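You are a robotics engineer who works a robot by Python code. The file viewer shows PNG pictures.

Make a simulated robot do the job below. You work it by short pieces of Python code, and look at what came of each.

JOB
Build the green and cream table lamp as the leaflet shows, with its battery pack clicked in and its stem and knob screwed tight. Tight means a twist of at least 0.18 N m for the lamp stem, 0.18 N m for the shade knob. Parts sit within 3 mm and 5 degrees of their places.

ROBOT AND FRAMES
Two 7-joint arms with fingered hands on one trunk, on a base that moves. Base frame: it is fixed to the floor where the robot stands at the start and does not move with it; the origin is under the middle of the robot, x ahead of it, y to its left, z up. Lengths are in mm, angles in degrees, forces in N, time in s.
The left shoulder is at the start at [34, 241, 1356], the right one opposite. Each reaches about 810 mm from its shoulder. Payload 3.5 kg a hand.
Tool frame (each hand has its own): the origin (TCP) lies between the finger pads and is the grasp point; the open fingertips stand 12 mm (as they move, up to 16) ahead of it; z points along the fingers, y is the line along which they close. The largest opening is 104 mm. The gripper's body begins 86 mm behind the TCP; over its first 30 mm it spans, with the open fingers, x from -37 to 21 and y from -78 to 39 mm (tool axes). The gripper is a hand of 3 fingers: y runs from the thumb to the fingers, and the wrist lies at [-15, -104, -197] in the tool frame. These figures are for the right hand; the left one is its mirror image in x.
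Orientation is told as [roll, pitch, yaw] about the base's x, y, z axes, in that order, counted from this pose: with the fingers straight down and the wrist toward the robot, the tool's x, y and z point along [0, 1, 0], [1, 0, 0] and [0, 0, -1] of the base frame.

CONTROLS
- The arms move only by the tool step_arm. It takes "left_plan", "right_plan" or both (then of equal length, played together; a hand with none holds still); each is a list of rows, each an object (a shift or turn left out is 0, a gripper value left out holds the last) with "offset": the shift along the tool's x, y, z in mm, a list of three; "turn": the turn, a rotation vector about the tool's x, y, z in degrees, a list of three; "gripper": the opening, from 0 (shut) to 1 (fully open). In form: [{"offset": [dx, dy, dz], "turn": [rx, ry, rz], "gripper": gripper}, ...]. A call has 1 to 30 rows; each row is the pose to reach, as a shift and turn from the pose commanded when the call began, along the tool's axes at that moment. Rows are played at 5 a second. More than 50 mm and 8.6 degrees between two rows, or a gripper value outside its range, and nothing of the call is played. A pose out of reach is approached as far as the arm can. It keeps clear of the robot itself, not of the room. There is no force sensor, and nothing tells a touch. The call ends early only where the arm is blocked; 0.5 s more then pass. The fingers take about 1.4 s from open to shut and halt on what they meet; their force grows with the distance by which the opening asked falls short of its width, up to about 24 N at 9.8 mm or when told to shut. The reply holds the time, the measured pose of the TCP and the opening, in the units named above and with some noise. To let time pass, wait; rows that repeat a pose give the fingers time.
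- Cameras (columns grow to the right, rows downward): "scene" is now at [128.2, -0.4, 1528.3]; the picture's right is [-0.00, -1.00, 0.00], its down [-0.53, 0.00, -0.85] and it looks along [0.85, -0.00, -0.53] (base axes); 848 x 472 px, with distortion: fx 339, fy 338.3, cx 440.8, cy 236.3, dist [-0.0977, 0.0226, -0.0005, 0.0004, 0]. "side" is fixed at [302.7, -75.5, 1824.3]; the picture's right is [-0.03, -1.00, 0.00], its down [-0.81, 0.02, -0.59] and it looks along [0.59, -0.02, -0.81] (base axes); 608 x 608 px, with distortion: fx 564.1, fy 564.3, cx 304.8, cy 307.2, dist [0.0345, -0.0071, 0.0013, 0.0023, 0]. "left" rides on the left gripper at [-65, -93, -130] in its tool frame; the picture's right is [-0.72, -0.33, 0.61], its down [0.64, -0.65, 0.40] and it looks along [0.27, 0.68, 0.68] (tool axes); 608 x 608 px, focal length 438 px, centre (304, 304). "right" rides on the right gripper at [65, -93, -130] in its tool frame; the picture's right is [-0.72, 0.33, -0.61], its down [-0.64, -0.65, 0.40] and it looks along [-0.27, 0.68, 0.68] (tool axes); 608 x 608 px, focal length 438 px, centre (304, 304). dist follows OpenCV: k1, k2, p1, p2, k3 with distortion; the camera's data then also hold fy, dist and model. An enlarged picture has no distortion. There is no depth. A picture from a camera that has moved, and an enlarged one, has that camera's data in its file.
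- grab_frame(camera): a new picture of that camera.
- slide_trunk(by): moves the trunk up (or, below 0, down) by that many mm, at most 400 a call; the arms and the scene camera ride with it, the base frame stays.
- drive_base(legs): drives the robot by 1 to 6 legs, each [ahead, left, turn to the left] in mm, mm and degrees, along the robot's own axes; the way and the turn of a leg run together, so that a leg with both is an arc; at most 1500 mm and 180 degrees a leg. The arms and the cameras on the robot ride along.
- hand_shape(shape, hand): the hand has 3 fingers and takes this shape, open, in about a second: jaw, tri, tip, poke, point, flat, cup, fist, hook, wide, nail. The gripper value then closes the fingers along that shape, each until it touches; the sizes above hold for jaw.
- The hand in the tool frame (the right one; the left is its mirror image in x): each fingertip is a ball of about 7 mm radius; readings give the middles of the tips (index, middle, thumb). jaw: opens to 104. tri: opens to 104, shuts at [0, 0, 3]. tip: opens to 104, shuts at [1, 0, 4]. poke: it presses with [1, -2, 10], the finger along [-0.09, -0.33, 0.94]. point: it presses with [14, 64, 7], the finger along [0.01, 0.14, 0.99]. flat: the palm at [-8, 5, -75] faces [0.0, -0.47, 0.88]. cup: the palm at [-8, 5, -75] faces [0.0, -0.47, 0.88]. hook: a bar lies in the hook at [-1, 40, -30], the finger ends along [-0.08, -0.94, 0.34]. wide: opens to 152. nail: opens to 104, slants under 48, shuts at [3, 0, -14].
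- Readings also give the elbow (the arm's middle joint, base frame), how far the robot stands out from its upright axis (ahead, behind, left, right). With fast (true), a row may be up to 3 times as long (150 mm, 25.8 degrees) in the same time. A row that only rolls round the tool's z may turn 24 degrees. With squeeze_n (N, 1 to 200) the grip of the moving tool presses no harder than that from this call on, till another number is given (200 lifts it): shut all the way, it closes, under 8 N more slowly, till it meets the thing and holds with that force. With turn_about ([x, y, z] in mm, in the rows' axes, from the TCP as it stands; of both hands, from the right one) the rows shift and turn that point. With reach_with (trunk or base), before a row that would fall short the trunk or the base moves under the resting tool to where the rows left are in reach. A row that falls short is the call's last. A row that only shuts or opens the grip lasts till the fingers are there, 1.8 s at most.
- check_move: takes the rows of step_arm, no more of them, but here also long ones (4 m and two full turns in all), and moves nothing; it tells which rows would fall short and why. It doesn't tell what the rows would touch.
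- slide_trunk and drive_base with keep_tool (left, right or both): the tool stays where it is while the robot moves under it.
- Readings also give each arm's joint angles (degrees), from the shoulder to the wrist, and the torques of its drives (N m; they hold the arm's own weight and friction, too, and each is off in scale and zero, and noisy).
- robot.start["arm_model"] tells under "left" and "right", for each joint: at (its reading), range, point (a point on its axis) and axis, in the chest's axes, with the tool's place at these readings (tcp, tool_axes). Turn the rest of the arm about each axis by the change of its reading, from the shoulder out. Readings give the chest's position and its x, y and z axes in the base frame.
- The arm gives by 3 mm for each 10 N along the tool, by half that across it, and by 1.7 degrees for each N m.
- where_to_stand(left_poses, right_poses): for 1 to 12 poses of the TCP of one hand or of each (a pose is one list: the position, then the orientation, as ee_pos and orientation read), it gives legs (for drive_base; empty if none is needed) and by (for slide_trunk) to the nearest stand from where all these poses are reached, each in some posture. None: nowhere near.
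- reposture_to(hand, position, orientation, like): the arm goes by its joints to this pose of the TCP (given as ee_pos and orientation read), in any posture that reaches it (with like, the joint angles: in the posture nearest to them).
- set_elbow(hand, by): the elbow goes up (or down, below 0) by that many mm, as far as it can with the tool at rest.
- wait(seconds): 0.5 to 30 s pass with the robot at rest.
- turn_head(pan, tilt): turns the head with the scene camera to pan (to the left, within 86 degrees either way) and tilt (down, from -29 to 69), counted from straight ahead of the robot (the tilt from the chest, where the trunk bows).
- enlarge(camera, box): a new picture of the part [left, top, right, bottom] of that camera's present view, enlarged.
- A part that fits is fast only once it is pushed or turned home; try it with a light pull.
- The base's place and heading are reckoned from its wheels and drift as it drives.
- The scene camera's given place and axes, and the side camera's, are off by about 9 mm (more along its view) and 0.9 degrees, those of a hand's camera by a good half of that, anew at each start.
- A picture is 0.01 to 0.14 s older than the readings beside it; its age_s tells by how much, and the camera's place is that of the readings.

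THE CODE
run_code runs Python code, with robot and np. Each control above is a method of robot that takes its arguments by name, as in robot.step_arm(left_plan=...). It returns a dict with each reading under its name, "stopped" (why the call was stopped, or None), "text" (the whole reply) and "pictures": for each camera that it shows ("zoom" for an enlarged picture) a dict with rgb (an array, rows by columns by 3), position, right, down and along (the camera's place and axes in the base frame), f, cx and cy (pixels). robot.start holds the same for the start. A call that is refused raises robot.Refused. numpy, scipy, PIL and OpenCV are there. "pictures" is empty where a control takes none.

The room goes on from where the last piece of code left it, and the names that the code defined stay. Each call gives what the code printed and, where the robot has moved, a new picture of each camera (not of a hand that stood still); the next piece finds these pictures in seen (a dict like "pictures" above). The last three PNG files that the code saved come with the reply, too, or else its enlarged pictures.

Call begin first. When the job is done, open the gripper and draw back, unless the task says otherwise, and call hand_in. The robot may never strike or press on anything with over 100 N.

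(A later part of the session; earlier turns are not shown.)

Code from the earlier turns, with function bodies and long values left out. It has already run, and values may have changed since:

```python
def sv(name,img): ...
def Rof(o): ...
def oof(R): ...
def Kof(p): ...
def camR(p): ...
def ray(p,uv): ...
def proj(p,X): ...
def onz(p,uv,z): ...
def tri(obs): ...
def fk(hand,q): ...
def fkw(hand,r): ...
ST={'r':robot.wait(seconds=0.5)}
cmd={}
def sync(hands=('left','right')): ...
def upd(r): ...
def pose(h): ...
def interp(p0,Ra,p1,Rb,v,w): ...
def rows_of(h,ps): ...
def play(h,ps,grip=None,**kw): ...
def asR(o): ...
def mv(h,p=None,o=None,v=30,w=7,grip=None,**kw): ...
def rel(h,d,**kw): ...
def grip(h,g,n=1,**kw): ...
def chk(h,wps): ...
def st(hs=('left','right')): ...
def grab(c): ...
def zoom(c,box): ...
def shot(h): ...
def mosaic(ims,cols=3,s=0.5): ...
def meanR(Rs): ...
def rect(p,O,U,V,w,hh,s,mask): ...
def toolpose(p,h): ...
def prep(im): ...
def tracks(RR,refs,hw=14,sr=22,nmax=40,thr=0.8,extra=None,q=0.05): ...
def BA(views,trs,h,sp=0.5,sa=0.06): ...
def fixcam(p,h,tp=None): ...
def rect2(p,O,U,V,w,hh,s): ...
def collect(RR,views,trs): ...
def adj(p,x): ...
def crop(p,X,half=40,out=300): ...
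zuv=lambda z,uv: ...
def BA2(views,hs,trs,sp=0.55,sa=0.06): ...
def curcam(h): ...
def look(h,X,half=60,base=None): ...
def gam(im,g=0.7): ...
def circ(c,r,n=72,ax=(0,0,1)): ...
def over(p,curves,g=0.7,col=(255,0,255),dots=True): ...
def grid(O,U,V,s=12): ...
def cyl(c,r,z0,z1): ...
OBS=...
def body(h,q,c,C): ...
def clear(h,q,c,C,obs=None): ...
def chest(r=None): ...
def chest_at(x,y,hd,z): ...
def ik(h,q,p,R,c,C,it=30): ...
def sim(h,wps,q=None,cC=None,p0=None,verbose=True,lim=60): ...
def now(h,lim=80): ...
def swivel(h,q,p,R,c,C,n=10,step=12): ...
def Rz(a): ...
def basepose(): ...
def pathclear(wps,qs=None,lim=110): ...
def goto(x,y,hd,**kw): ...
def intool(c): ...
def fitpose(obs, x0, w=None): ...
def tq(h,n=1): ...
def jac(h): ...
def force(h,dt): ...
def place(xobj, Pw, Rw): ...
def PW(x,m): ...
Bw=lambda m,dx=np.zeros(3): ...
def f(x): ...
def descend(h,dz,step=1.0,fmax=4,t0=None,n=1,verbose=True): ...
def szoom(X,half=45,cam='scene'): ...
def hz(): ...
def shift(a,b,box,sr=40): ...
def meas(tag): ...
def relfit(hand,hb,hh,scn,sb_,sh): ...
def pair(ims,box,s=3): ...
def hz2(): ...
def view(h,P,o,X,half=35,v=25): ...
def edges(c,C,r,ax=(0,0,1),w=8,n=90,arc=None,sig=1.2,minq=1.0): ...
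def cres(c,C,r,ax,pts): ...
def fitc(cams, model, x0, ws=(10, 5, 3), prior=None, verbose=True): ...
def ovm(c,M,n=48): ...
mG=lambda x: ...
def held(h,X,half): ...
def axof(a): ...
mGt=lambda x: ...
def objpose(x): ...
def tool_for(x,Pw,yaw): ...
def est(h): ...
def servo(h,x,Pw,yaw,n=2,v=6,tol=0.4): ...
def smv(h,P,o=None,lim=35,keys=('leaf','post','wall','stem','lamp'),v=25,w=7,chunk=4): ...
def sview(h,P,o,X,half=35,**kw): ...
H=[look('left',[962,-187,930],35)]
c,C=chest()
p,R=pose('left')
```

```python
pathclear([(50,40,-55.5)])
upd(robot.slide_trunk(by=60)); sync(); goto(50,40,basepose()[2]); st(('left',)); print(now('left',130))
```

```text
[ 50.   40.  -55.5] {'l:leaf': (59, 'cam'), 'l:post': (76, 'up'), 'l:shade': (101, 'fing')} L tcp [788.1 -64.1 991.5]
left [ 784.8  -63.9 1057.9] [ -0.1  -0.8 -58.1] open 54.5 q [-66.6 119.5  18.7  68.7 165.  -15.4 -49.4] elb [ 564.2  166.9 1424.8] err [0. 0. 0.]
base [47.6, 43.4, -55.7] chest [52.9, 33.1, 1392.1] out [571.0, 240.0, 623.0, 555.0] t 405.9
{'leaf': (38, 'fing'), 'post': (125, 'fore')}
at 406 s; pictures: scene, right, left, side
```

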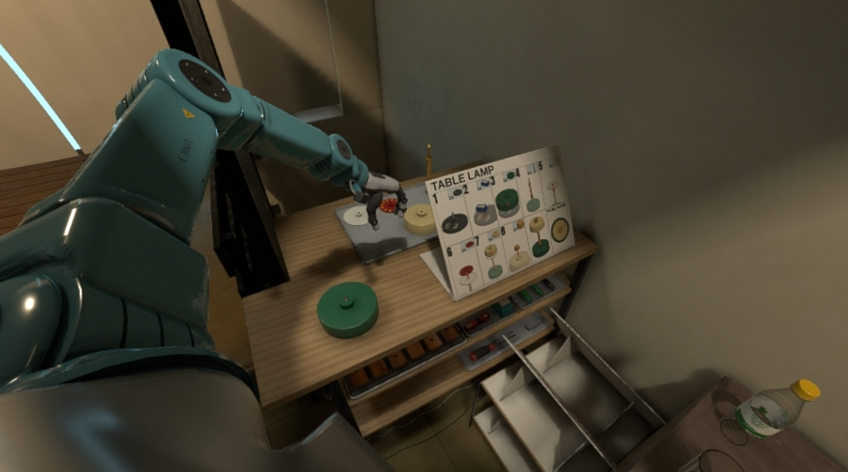

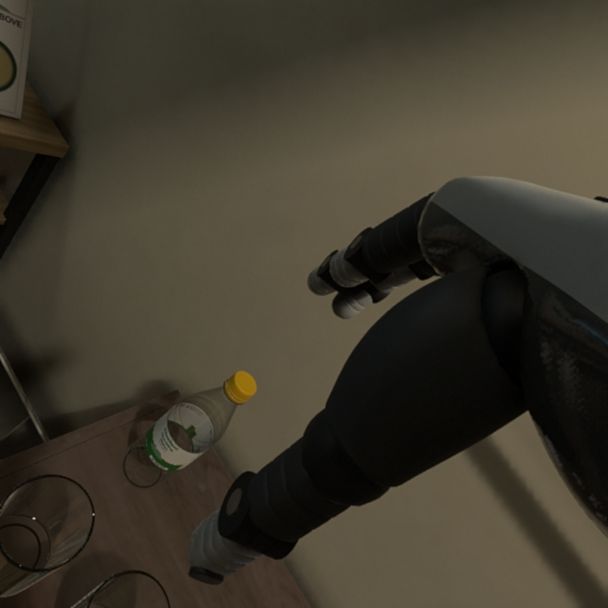

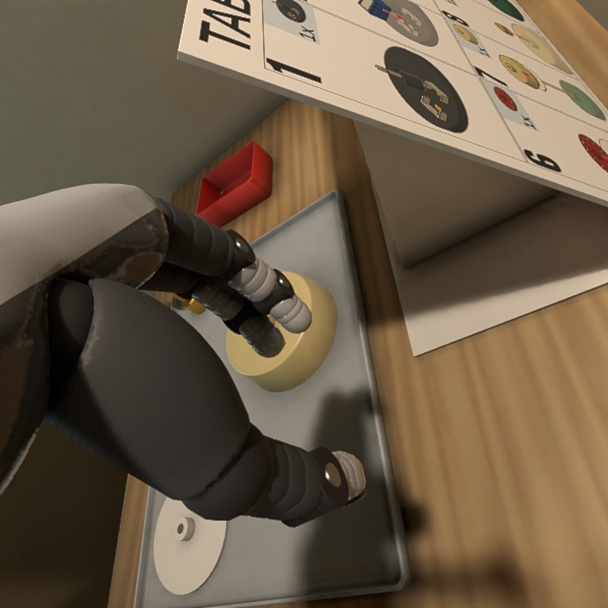

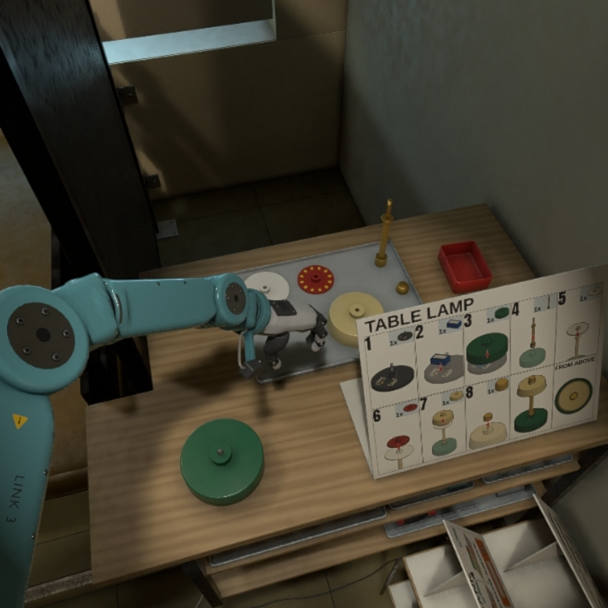

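```python
smv('left',[720,20,1090],[0,0,-45],lim=30); st(('left',))
smv('left',[650,30,1110],[0,0,-35]); st(('left',))
upd(robot.set_elbow(hand='left',by=-280)); sync(('left',)); st(('left',)); print(now('left',130))
```

```text
left [ 720.6   20.3 1090.6] [ -0.2  -0.2 -45.1] open 54.5 q [-27.7 122.7 -25.1 102.  163.    5.  -34.9] elb [ 531.   218.7 1512.4] err [0.6 0.3 0.6]
base [47.4, 43.5, -55.7] chest [53.1, 33.9, 1391.2] out [505.0, 240.0, 597.0, 555.0] t 407.9
left [ 649.5   30.6 1110.2] [  0.2  -0.1 -35.3] open 54.5 q [-27.1 140.4 -34.1 123.9 161.   23.7 -12.7] elb [ 503.8  162.6 1575.9] err [-0.5  0.6  0.2]
base [47.4, 43.5, -55.7] chest [52.9, 33.8, 1390.1] out [505.0, 240.0, 531.0, 555.0] t 409.1
left [ 649.6   30.5 1110.1] [  0.1   0.2 -35.4] open 54.5 q [-27.1 140.3 -34.1 123.7 161.   23.5 -12.8] elb [ 506.5  162.  1573.6] err [0. 0. 0.]
base [47.4, 43.5, -55.7] chest [52.7, 33.8, 1390.1] out [505.0, 240.0, 531.0, 555.0] t 409.6
{}
at 410 s; pictures: scene, left, side
```

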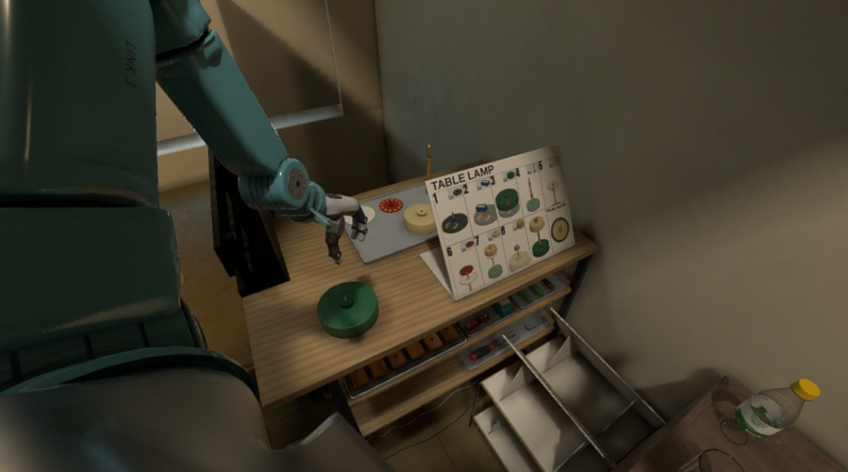

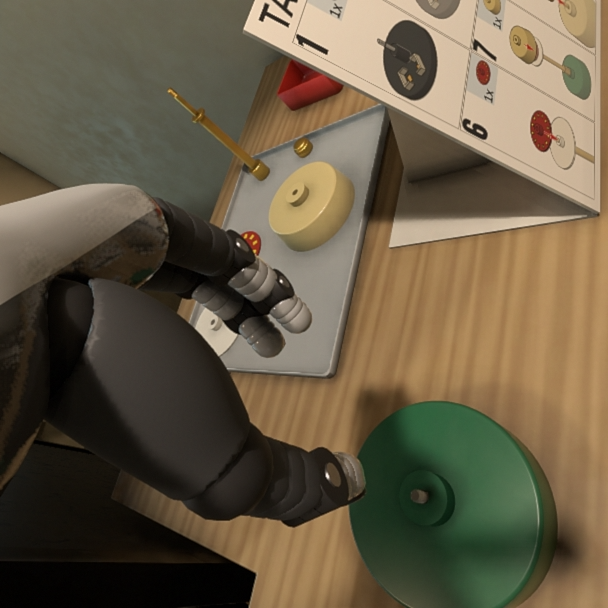

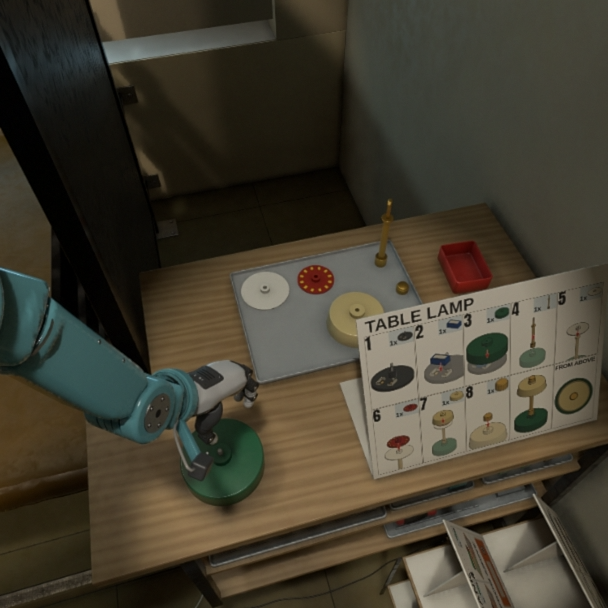

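```python
upd(robot.slide_trunk(by=110)); sync(); goto(-20,40,basepose()[2]); st(('left',))
c,C=chest(); q0=np.array(ST['r']['left_joint angles'])
for q1 in ([10,50,0,110,50,-75,15],[20,55,-10,100,55,-70,5]):
    p,R,_,_=fk('left',q1); print('target',C@p+c,oof(C@R))
    for t in np.linspace(0,1,9):
        q=q0+(np.array(q1)-q0)*t; print('  ',C@fk('left',q)[0]+c,{n:v for n,v in clear('left',q,c,C).items() if v[0]<150})
```

```text
left [ 585.8   25.3 1220.4] [  0.1   0.2 -35.4] open 54.5 q [-34.8 146.4 -34.2 122.3 149.9  26.3   4.4] elb [ 429.5  123.2 1685.5] err [0. 0. 0.]
base [-19.1, 35.6, -55.7] chest [-15.3, 35.6, 1501.3] out [506.0, 240.0, 533.0, 552.0] t 413.2
target [ 550.4 -115.5 1207.6] [ -4.9   0.1 -58.5]
   [ 586.5   25.9 1219.9] {}
   [ 539.4    4.2 1202. ] {}
   [ 503.2  -16.  1196.4] {}
   [ 482.1  -33.6 1195.6] {}
   [ 477.3  -50.5 1195.5] {}
   [ 486.9  -68.5 1196. ] {}
   [ 506.7  -86.9 1198.3] {}
   [ 530.5 -103.2 1202.7] {}
   [ 550.4 -115.5 1207.6] {}
target [ 591.  -125.8 1211.5] [  0.5   0.1 -65.2]
   [ 586.5   25.9 1219.9] {}
   [ 558.7    7.4 1210.7] {}
   [ 538.8   -9.7 1207.6] {}
   [ 529.5  -25.3 1206.1] {}
   [ 531.3  -41.2 1204.2] {}
   [ 542.5  -59.2 1202.4] {}
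   [ 559.6  -79.8 1202.3] {}
   [ 577.7 -102.3 1205.2] {}
   [ 591.  -125.8 1211.5] {}
at 413 s; pictures: scene, right, left, side
```

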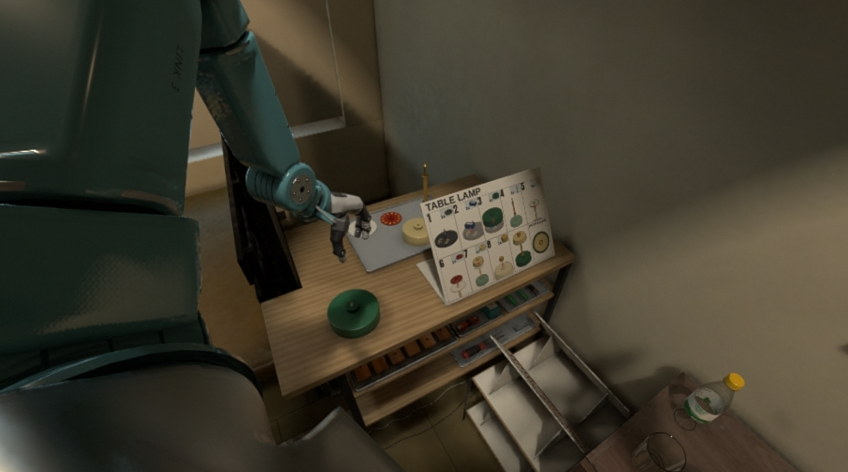

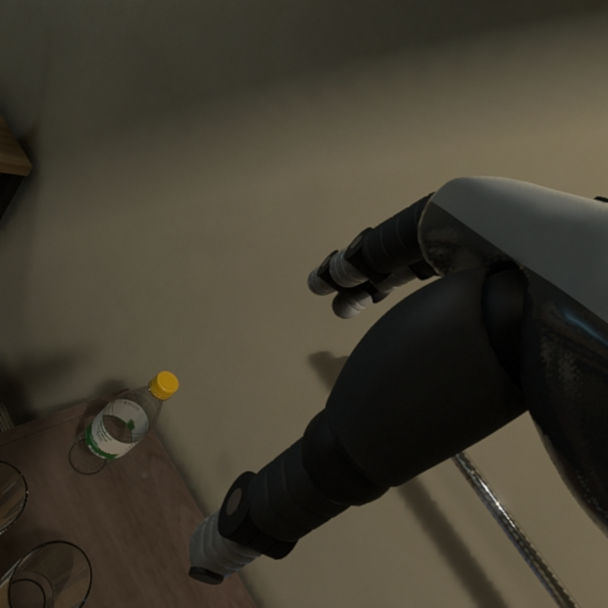

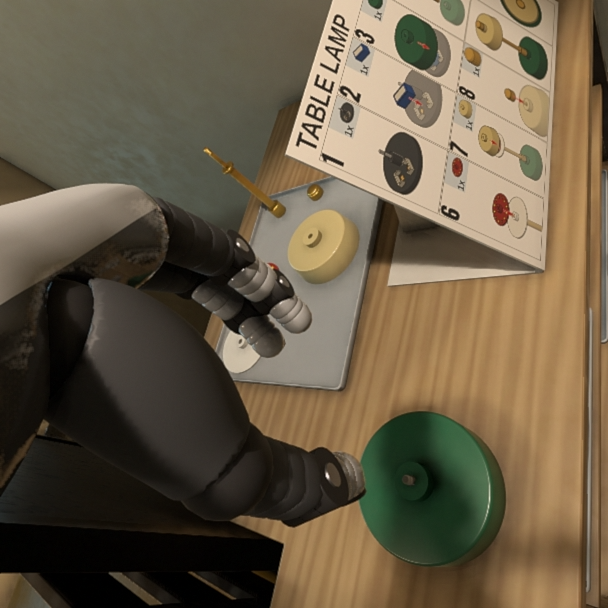

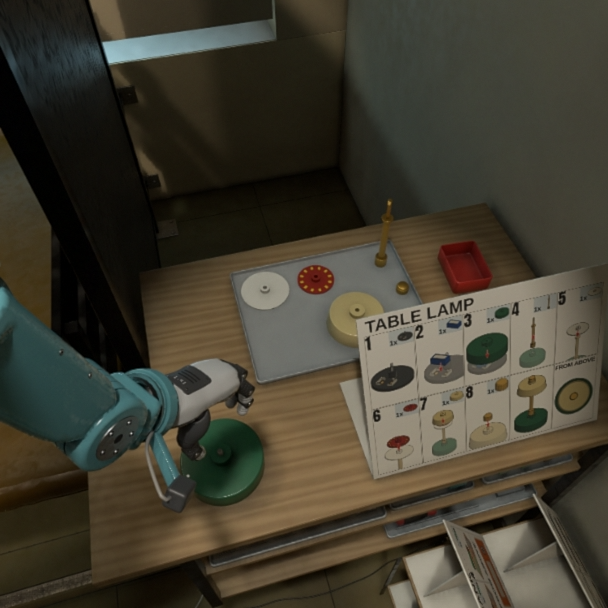

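```python
q1=[20,55,-10,100,55,-70,5]; p,R,_,_=fk('left',q1)
upd(robot.reposture_to(hand='left',position=(C@p+c).tolist(),orientation=oof(C@R).tolist(),like=q1)); sync(); st(('left',))
smv('left',[715,-75,1215],[0,0,-58]); st(('left',))
pathclear([(200,-30,basepose()[2])])
```

```text
left [ 591.  -124.9 1211. ] [  0.3  -0.1 -65.3] open 54.5 q [ 20.3  55.7 -10.7  99.   56.1 -68.8   4.4] elb [ 445.5  224.1 1348.8] err [0. 0. 0.]
base [-19.4, 35.6, -55.7] chest [-18.1, 34.6, 1501.1] out [548.0, 240.0, 558.0, 554.0] t 416.4
left [ 714.5  -75.2 1214.3] [ -0.1   0.2 -58. ] open 54.5 q [ 32.2  56.2 -10.3  70.5  62.4 -66.4 -14. ] elb [ 463.1  197.8 1371.4] err [-0.5 -0.2 -0.7]
base [-19.4, 35.6, -55.7] chest [-18.1, 34.6, 1501.1] out [575.0, 240.0, 606.0, 554.0] t 418.4
[200.  -30.  -55.7] {'l:post': (82, 'up')} L tcp [ 934.5 -141.5 1215. ]
at 418 s; pictures: scene, left, side
```

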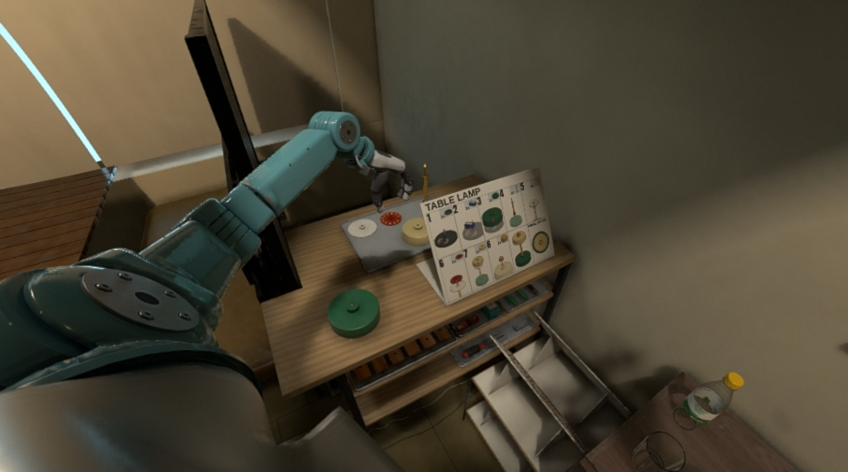

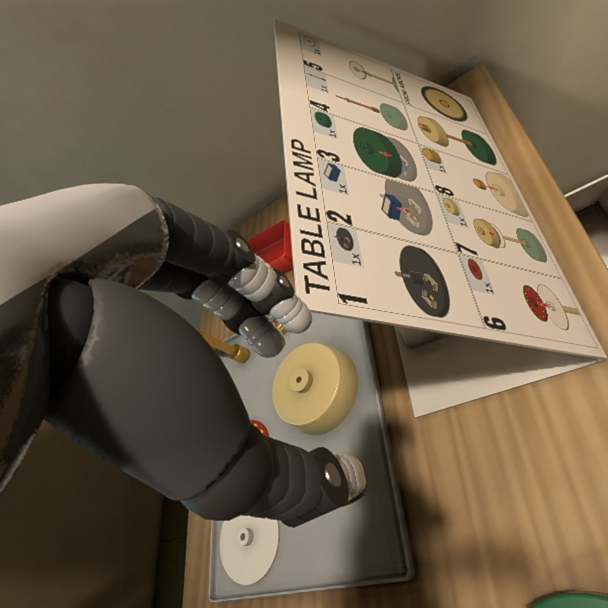

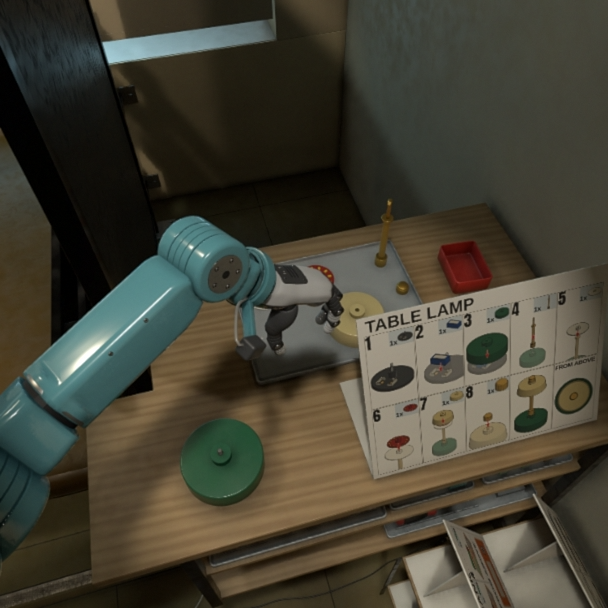

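```python
def trunk(by):
    upd(robot.slide_trunk(by=by)); sync(); print('trunk',ST['r']['chest position'],now('left',90),now('right',90))
goto(200,-30,basepose()[2]); trunk(-100); trunk(-100); st(('left',))
H=[look('left',[962,-187,930],35)]
H.append(sview('left',[965,-190,985],[0,0,-70],[962,-187,930],35))
H.append(sview('left',[960,-160,960],[0,0,-48],[962,-187,930],35))
sv("a.png",np.hstack([gam(v['rgb'],0.9) for v in H])); st(('left',))
```

```text
trunk [204.8, -36.7, 1402.3] {'post': (84, 'up')} {}
trunk [211.7, -49.3, 1301.3] {'leaf': (47, 'cam'), 'post': (80, 'up')} {}
left [ 934.2 -143.6 1015.6] [  0.    0.2 -58. ] open 54.5 q [ 28.   56.7  -2.5  76.7  61.5 -68.5 -12.8] elb [ 680.   131.2 1161.5] err [0. 0. 0.]
base [199.3, -30.1, -55.8] chest [211.7, -49.3, 1301.3] out [574.0, 240.0, 605.0, 562.0] t 424.0
{'leaf': (71, 'cam')}
{'leaf': (61, 'cam'), 'shade': (70, 'fing')}
left [ 961.  -159.   960.3] [  0.1  -0.1 -48. ] open 54.5 q [ 32.9  50.1  -8.2  65.7  51.5 -60.2  -6.6] elb [ 680.1   99.7 1142.5] err [1.  1.  0.3]
base [199.3, -30.1, -55.8] chest [212.0, -49.7, 1301.2] out [602.0, 240.0, 603.0, 561.0] t 426.8
at 427 s; pictures: scene, right, left, side, a.png
```

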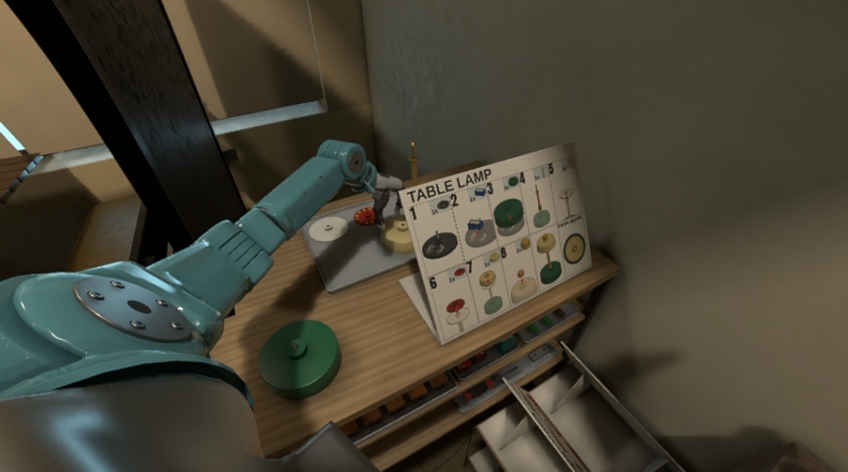

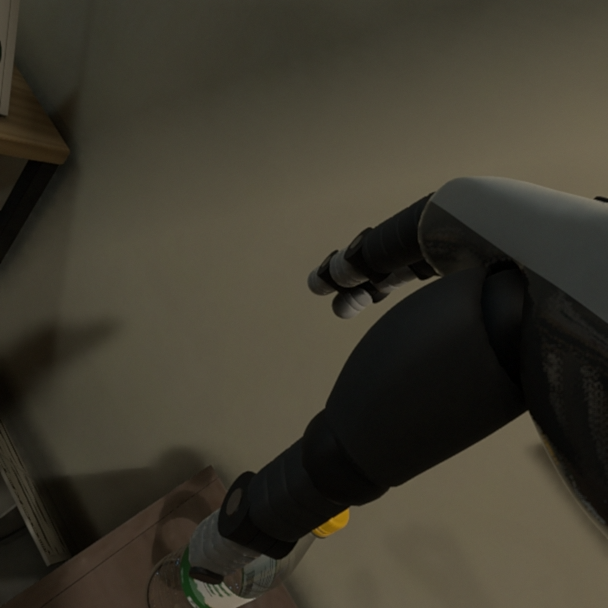

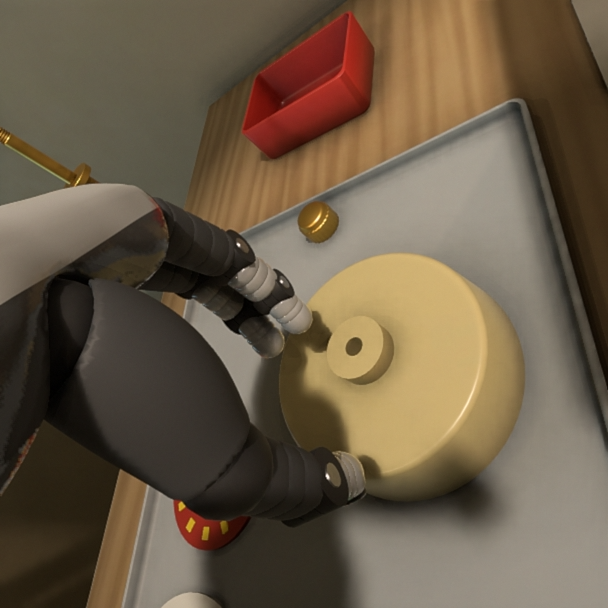

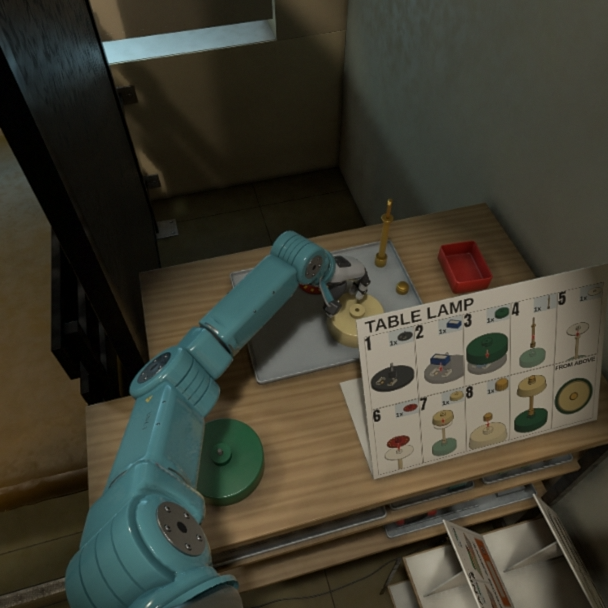

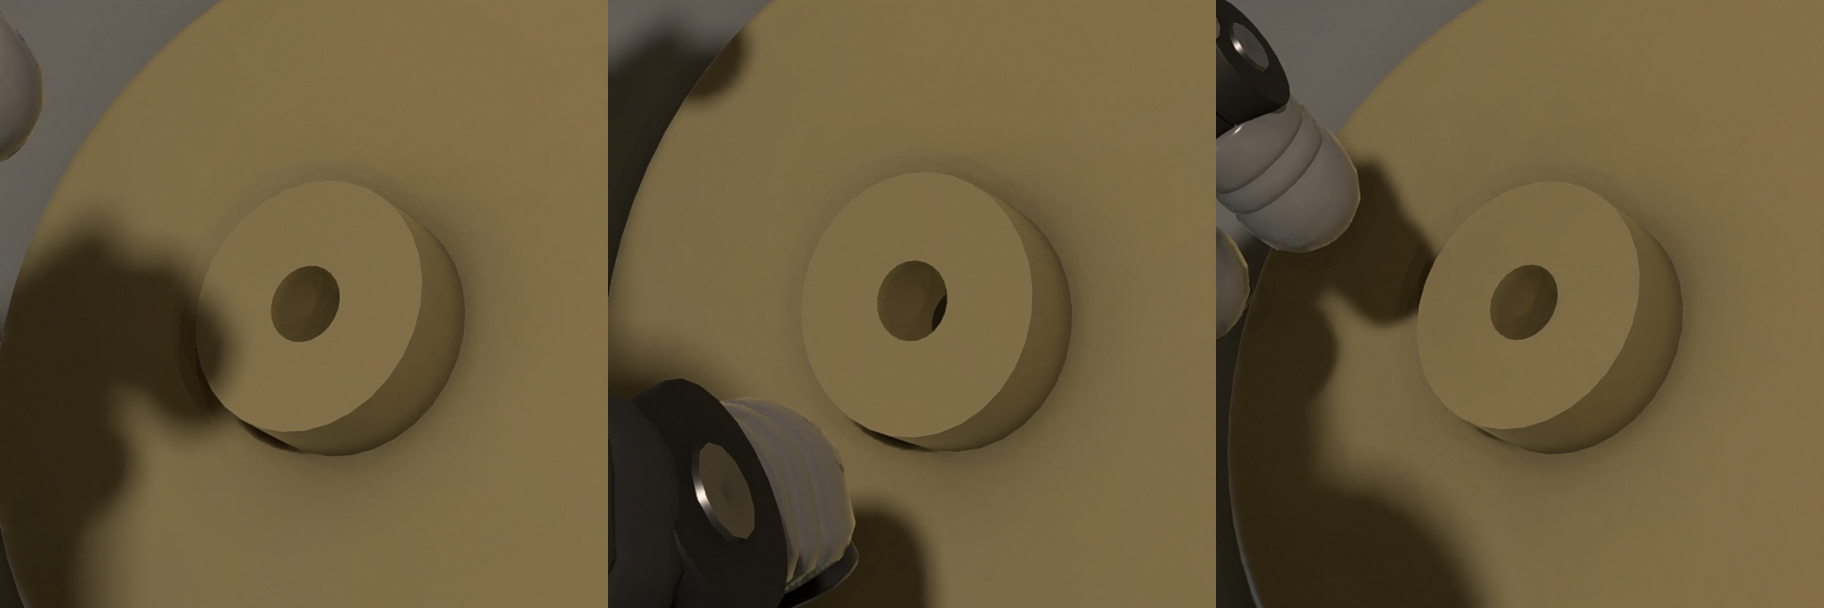

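```python
s0,e=tri(list(zip(H,[(305,303),(912-608,301),(1524-1216,302)]))); print(s0,e)
xsd=fitc(H,mG,np.r_[s0,4.55,15,10],ws=(14,8,5))
k=4.55/xsd[3]; print('scaled',xsd[3:]*k)
for v in H: fitc([v],lambda x:mG(np.r_[x,4.55,15,xsd[5]*k]),xsd[:3],ws=(10,5,3))
sv("a.png",ovm(H[2],mG(xsd)))
```

```text
[ 962.9 -187.9  928.8] [0.2 0.2 0.1]
fit [963.35, -188.02, 928.27, 4.6, 15.17, 10.06] n [[90, 89, 41], [90, 89, 42], [90, 90, 42]] med 0.61
scaled [ 4.5 15.   9.9]
fit [962.32, -187.17, 930.04] n [[90, 89, 41]] med 0.02
fit [962.11, -187.7, 930.18] n [[90, 89, 41]] med 0.01
fit [961.9, -187.36, 930.21] n [[90, 89, 42]] med 0.02
at 427 s; pictures: a.png
```

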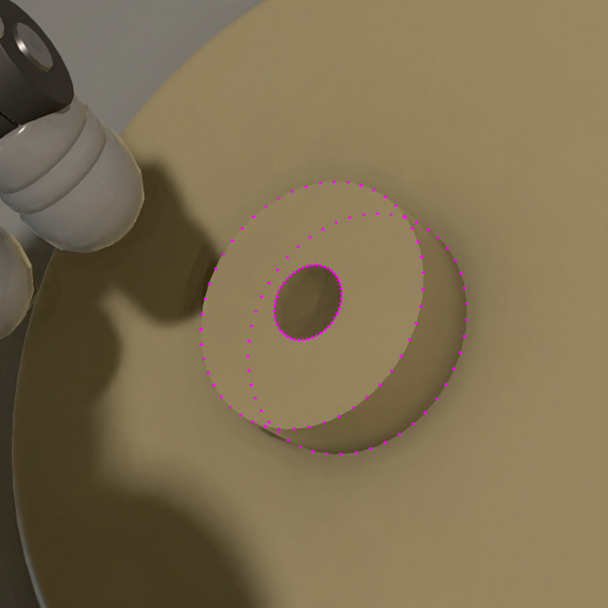

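```python
def goact(h,P,o,v=8,n=2,tol=0.5):
    R=asR(o); mv(h,P,R,v=v)
    for i in range(n):
        e=np.array(P,float)-est(h)[0]
        if np.abs(e[:2]).max()<tol: break
        e[2]=0; mv(h,cmd[h][0]+0.8*e,R)
def pick(h,top,hh,r,yaw,sq=10,lift=40,fmax=1.8):
    grip(h,min(1,(2*r+16)/104))
    goact(h,[top[0],top[1],top[2]+16],[0,0,yaw],v=12)
    mv(h,np.r_[cmd[h][0][:2],top[2]-hh+11+3],None,v=5)
    t0,Fz=descend(h,7,step=1,fmax=fmax,n=2,verbose=False); print('touch',cmd[h][0],est(h)[0],Fz)
    rel(h,[0,0,0.4+max(0,-Fz[2])/2.0])
    grip(h,0.0,squeeze_n=sq); print(ST['r'][h+'_opening'],ST['r'][h+'_fingertips'])
    rel(h,[0,0,12],v=4); rel(h,[0,0,lift-12],v=10); print(ST['r'][h+'_opening'])
def hubm(rb,r,hh): return lambda x:[(x[:3],rb,axof(x[3:]),None),(x[:3],r,axof(x[3:]),None),(x[:3]-hh*axof(x[3:]),r,axof(x[3:]),'near')]
pick('left',[962.1,-187.4,930.1],10,15,-55,sq=12)
mS=hubm(4.55,15,10); g=held('left',[0,0,0],28); xS=fitc([g],mS,[0,-1,1,0,0],ws=(25,14,6,3)); sv("a.png",ovm(g,mS(xS)))
```

```text
touch [ 962.9 -186.9  930.1] [ 962.9 -186.7  930.9] [ 0.1 -0.4 -2.5]
25.1 [[-9.9, 18.3, 2.8], [9.2, 17.8, 4.2], [-0.1, -19.7, 2.6]]
22.4
fit [-0.86, -0.95, 1.21, 0.64, 0.36] n [[89, 59, 29]] med 0.09
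at 440 s; pictures: scene, left, side, a.png
```

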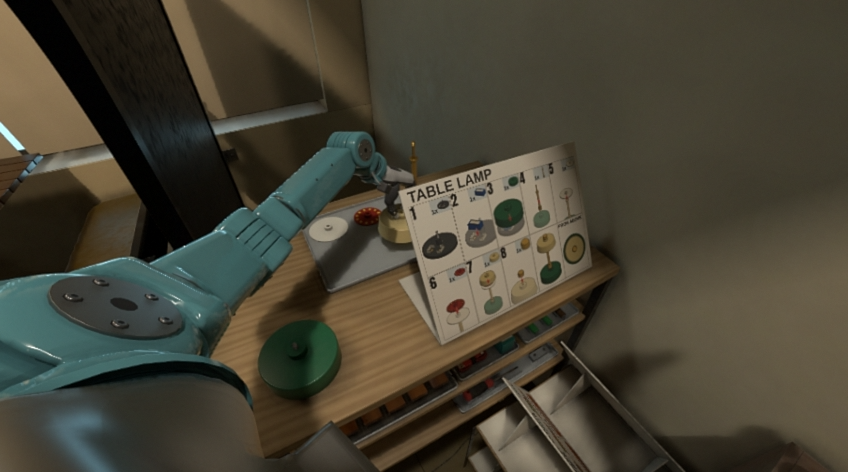

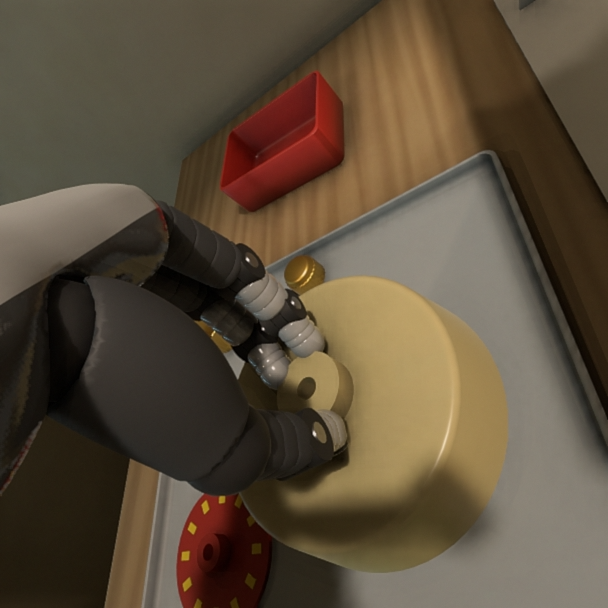

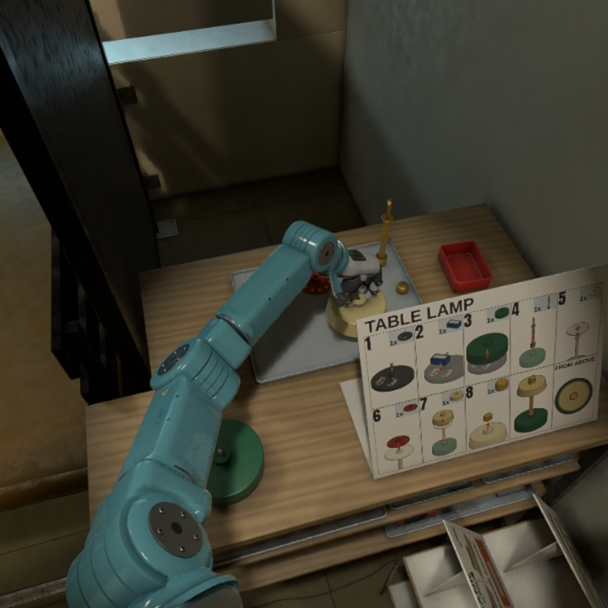

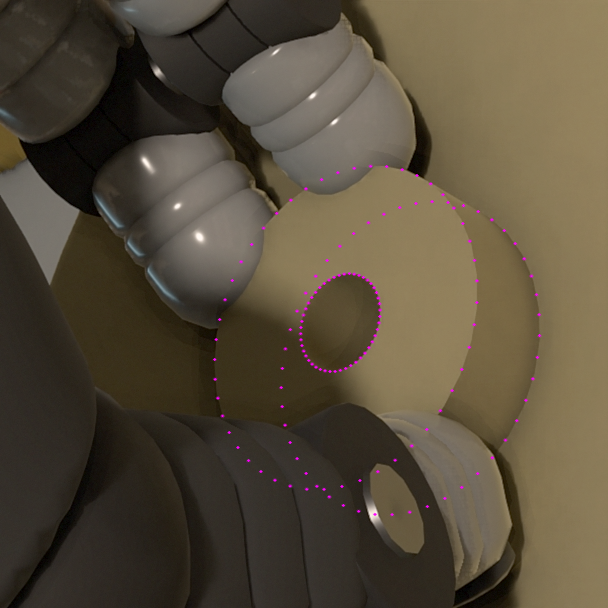

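```python
del OBS['shade']
smv('left',cmd['left'][0]+[0,10,60],v=15); trunk(200); st(('left',))
pathclear([(40,0,basepose()[2])])
goto(40,0,basepose()[2]); smv('left',[670,-120,1230],[0,0,-55],v=20); st(('left',))
pathclear([(40,0,-28)])
goto(40,0,-28); st(('left',)); upd(robot.turn_head(pan=30,tilt=42))
```

```text
trunk [201.4, -32.8, 1499.8] {} {}
left [ 963.3 -177.1 1229.8] [  0.    0.2 -54.7] open 22.3 q [ 46.   46.7  -8.5  57.6  50.3 -70.8 -17.9] elb [ 685.7   68.1 1372.6] err [0. 0. 0.]
base [199.3, -30.1, -55.8] chest [201.4, -32.8, 1499.8] out [606.0, 240.0, 607.0, 555.0] t 444.8
[ 40.    0.  -55.8] {} L tcp [ 803.3 -147.6 1231.2]
left [ 668.5 -120.7 1229.8] [  0.2   0.1 -55.1] open 22.7 q [ 12.7  52.8   4.4 103.6  50.1 -77.3   8.9] elb [ 490.9  198.1 1332.2] err [-1.5 -0.7 -0.2]
base [38.5, 2.2, -55.6] chest [40.4, 0.7, 1499.8] out [511.0, 240.0, 551.0, 555.0] t 449.5
[ 40.   0. -28.] {'l:post': (97, 'fing')} L tcp [ 654.8  184.  1229.9]
left [ 652.9  185.1 1230.2] [  0.3  -0.1 -27.4] open 22.6 q [ 12.8  52.8   4.3 103.5  50.2 -77.3   8.8] elb [ 342.1  385.6 1331.2] err [0. 0. 0.]
base [37.3, -1.9, -28.0] chest [41.4, 0.8, 1500.5] out [511.0, 240.0, 550.0, 555.0] t 451.4
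at 453 s; pictures: scene, right, left, side
```

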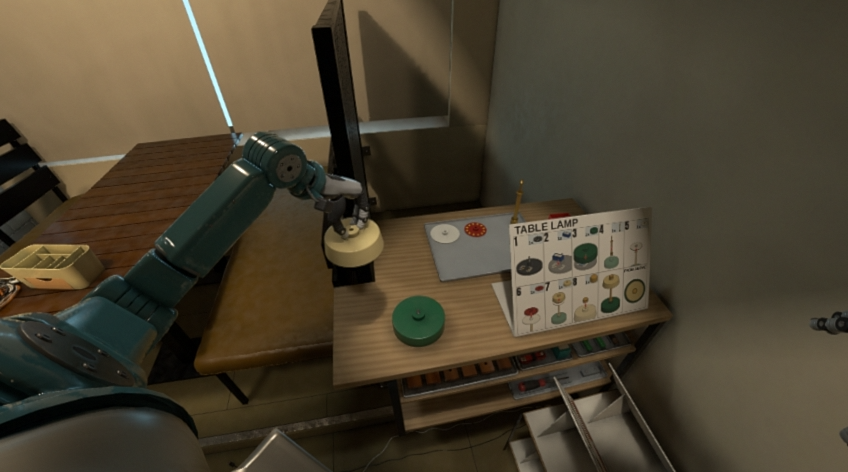

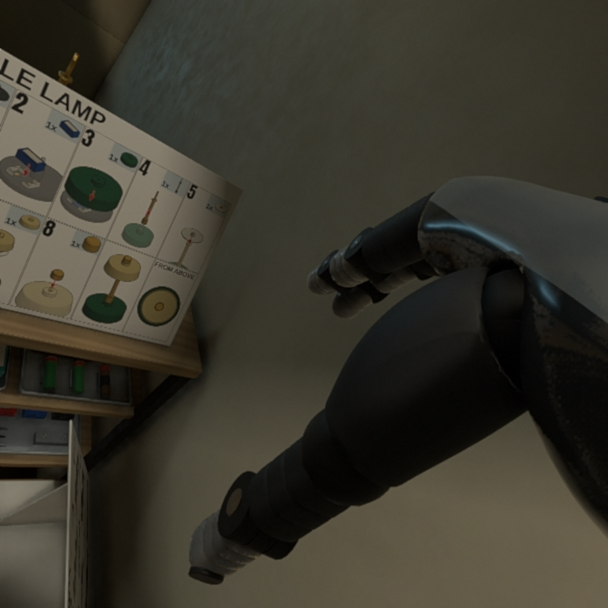

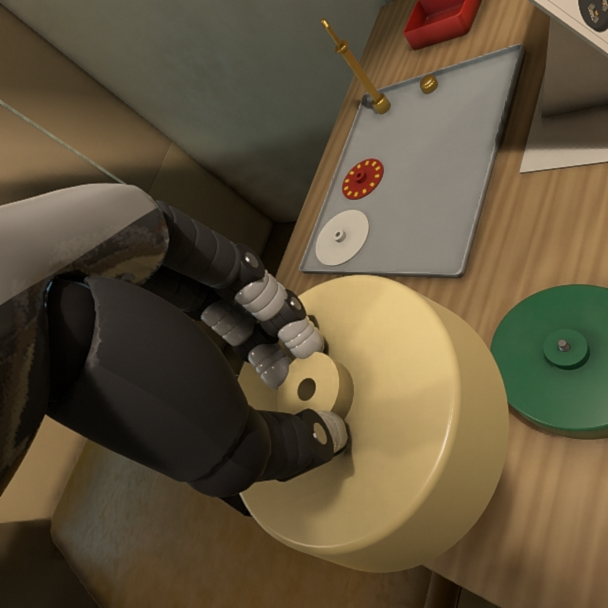

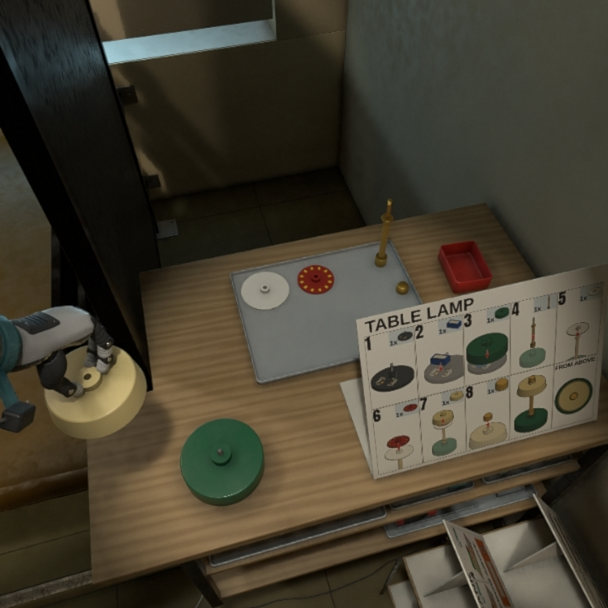

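```python
print(onz(curcam('left'),(563,344),947.3))
def setdown(h,xy,zc,yaw,opn,up=50,fmax=2.0):
    smv(h,[xy[0],xy[1],zc+25],[0,0,yaw],keys=('leaf','post','wall'),v=20); mv(h,[xy[0],xy[1],zc+4],None,v=7)
    t0,Fz=descend(h,10,step=1,fmax=fmax,n=2,verbose=False); print('touch',cmd[h][0],est(h)[0],Fz)
    if -Fz[2]<fmax: raise RuntimeError('no touch')
    rel(h,[0,0,max(0,-Fz[2]/2.0-0.2)]); grip(h,opn); rel(h,[0,0,10],v=5); rel(h,[0,0,up-10],v=20)
trunk(-170); smv('left',[580,190,1020],[0,0,-25])
setdown('left',(580,190),928.5,-25,0.46,up=60); st(('left',))
```

```text
[670.7  63.2 947.3]
trunk [54.1, -6.7, 1331.6] {} {}
touch [580.  190.  926.5] [580.5 188.9 926.6] [ 0.8 -0.9 -3.5]
left [578.7 189.5 987. ] [  0.2   0.2 -25.2] open 45.6 q [-13.7  50.6  13.3 119.1  42.1 -66.5  18.7] elb [ 276.6  416.4 1145.1] err [-1.3 -0.5 -1.1]
base [37.3, -1.8, -28.0] chest [54.3, -6.9, 1331.5] out [504.0, 240.0, 550.0, 560.0] t 468.7
at 469 s; pictures: scene, right, left, side
```

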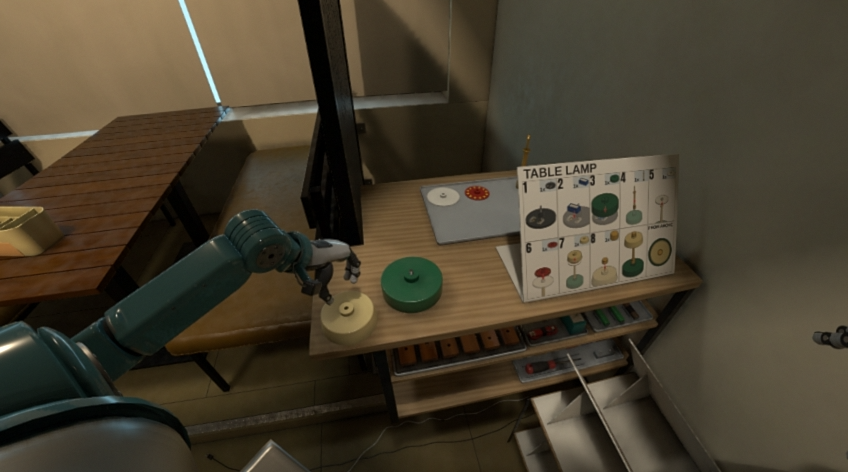

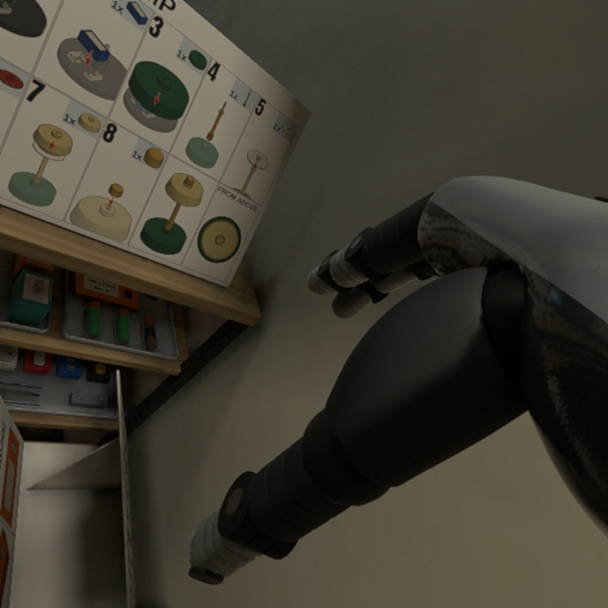

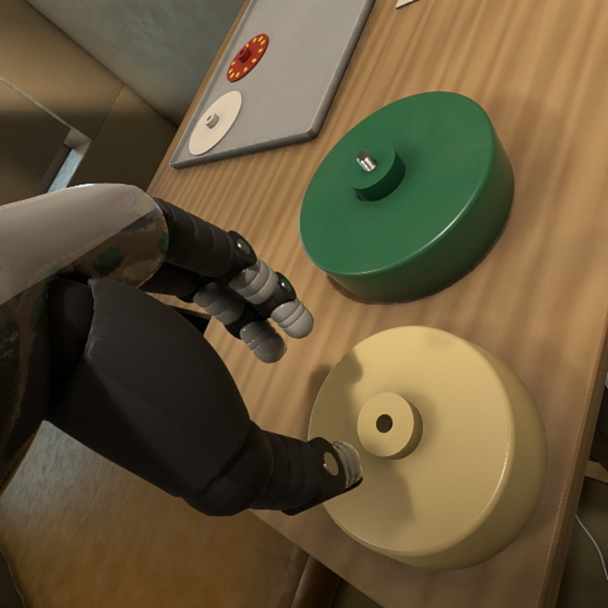

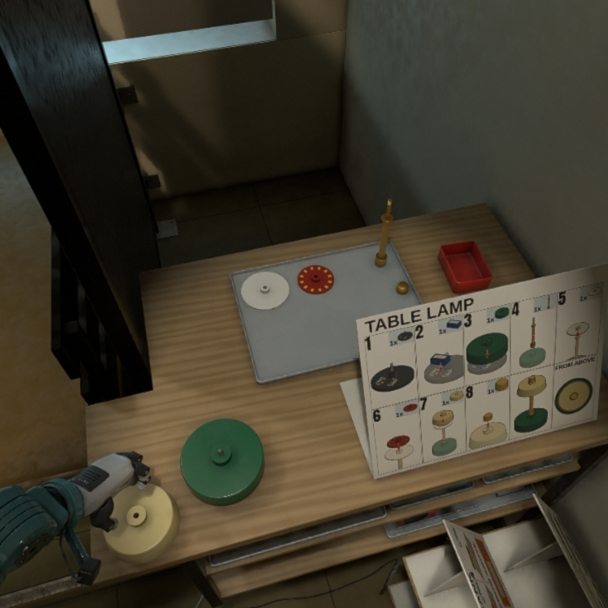

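```python
OBS['pshade']=cyl((580,190),58,882,928)
smv('left',[650,150,1050],[0,0,-15]); trunk(150); pathclear([(37,-2,-56)]); goto(37,-2,-56)
smv('left',[860,5,1190],[0,0,-18]); st(('left',))
pathclear([(200,-35,basepose()[2])])
```

```text
trunk [42.6, -0.5, 1479.5] {} {}
[ 37.  -2. -56.] {'l:post': (108, 'fing')} L tcp [ 649.2 -157.  1199. ]
left [ 860.9    5.5 1190.1] [ -0.2  -0.2 -18.2] open 45.6 q [ 27.5  57.2   2.9  62.5  39.6 -66.   13.7] elb [ 520.   176.5 1346.2] err [0.9 0.5 0.1]
base [40.0, 1.1, -55.9] chest [40.8, -1.0, 1480.6] out [510.0, 240.0, 737.0, 556.0] t 478.3
[200.  -35.  -55.9] {'l:post': (64, 'fore')} L tcp [1020.2  -30.3 1192.7]
at 478 s; pictures: scene, right, left, side
```

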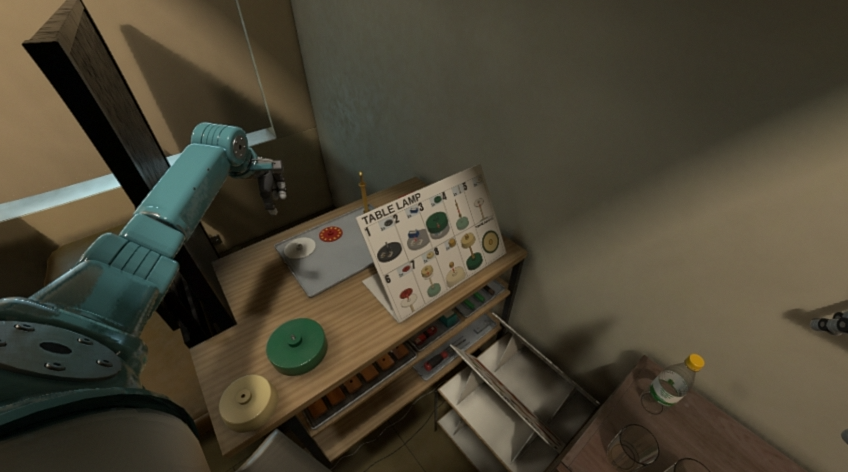

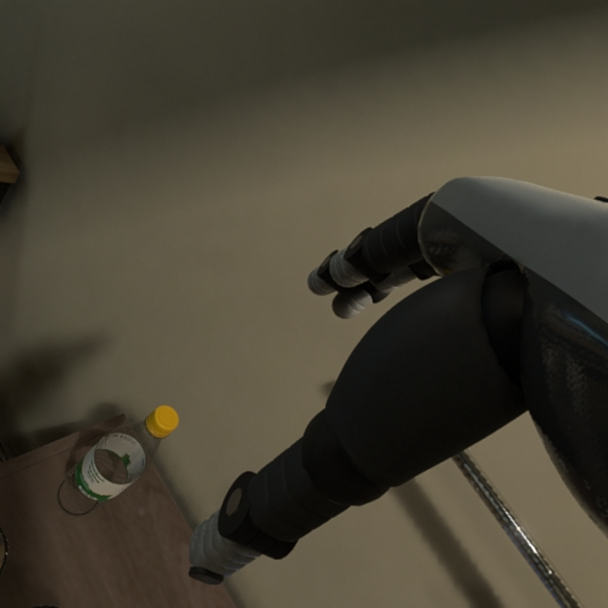

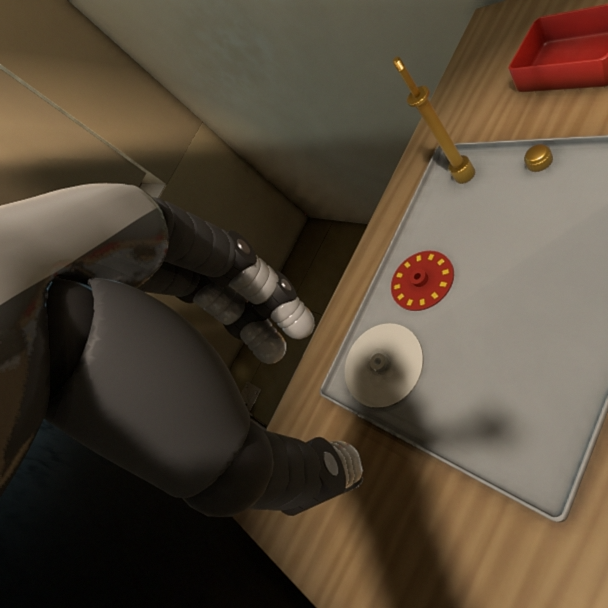

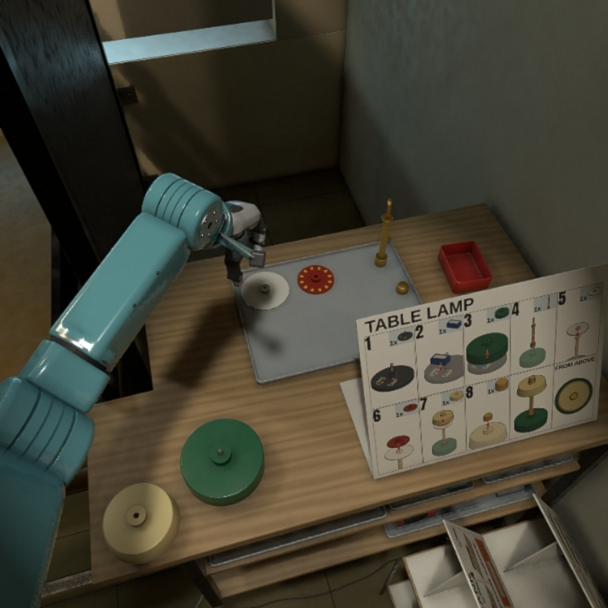

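```python
goto(200,-35,basepose()[2]); trunk(-100); trunk(-100); st(('left',))
Wh=[look('left',[1046,-2,893],25)]
Wh.append(sview('left',[1000,-10,930],[0,0,-5],[1046,-2,893],25))
Wh.append(sview('left',[1040,-5,925],[0,0,-18],[1046,-2,893],25))
sv("a.png",np.hstack([gam(v['rgb'],0.9) for v in Wh])); st(('left',))
```

```text
trunk [205.6, -42.4, 1382.8] {'post': (66, 'fore')} {}
trunk [214.4, -56.0, 1281.3] {'post': (68, 'fore')} {}
left [1019.8  -30.1  991.9] [ -0.1  -0.3 -18.2] open 45.6 q [ 23.2  54.6  14.8  69.3  36.5 -69.9  11.6] elb [ 678.2  131.5 1128.2] err [0. 0. 0.]
base [199.1, -33.2, -55.9] chest [214.4, -56.0, 1281.3] out [510.0, 240.0, 736.0, 564.0] t 483.9
{'post': (77, 'fore')}
{'post': (66, 'fore')}
left [1041.1   -5.   923. ] [ -0.2   0.  -18. ] open 45.6 q [ 25.7  52.2  12.8  53.1  38.3 -57.2   2.4] elb [ 678.1  116.8 1121.6] err [ 1.1  0.  -2. ]
base [199.1, -33.3, -55.9] chest [215.4, -57.6, 1281.1] out [505.0, 240.0, 767.0, 564.0] t 486.1
at 487 s; pictures: scene, right, left, side, a.png
```

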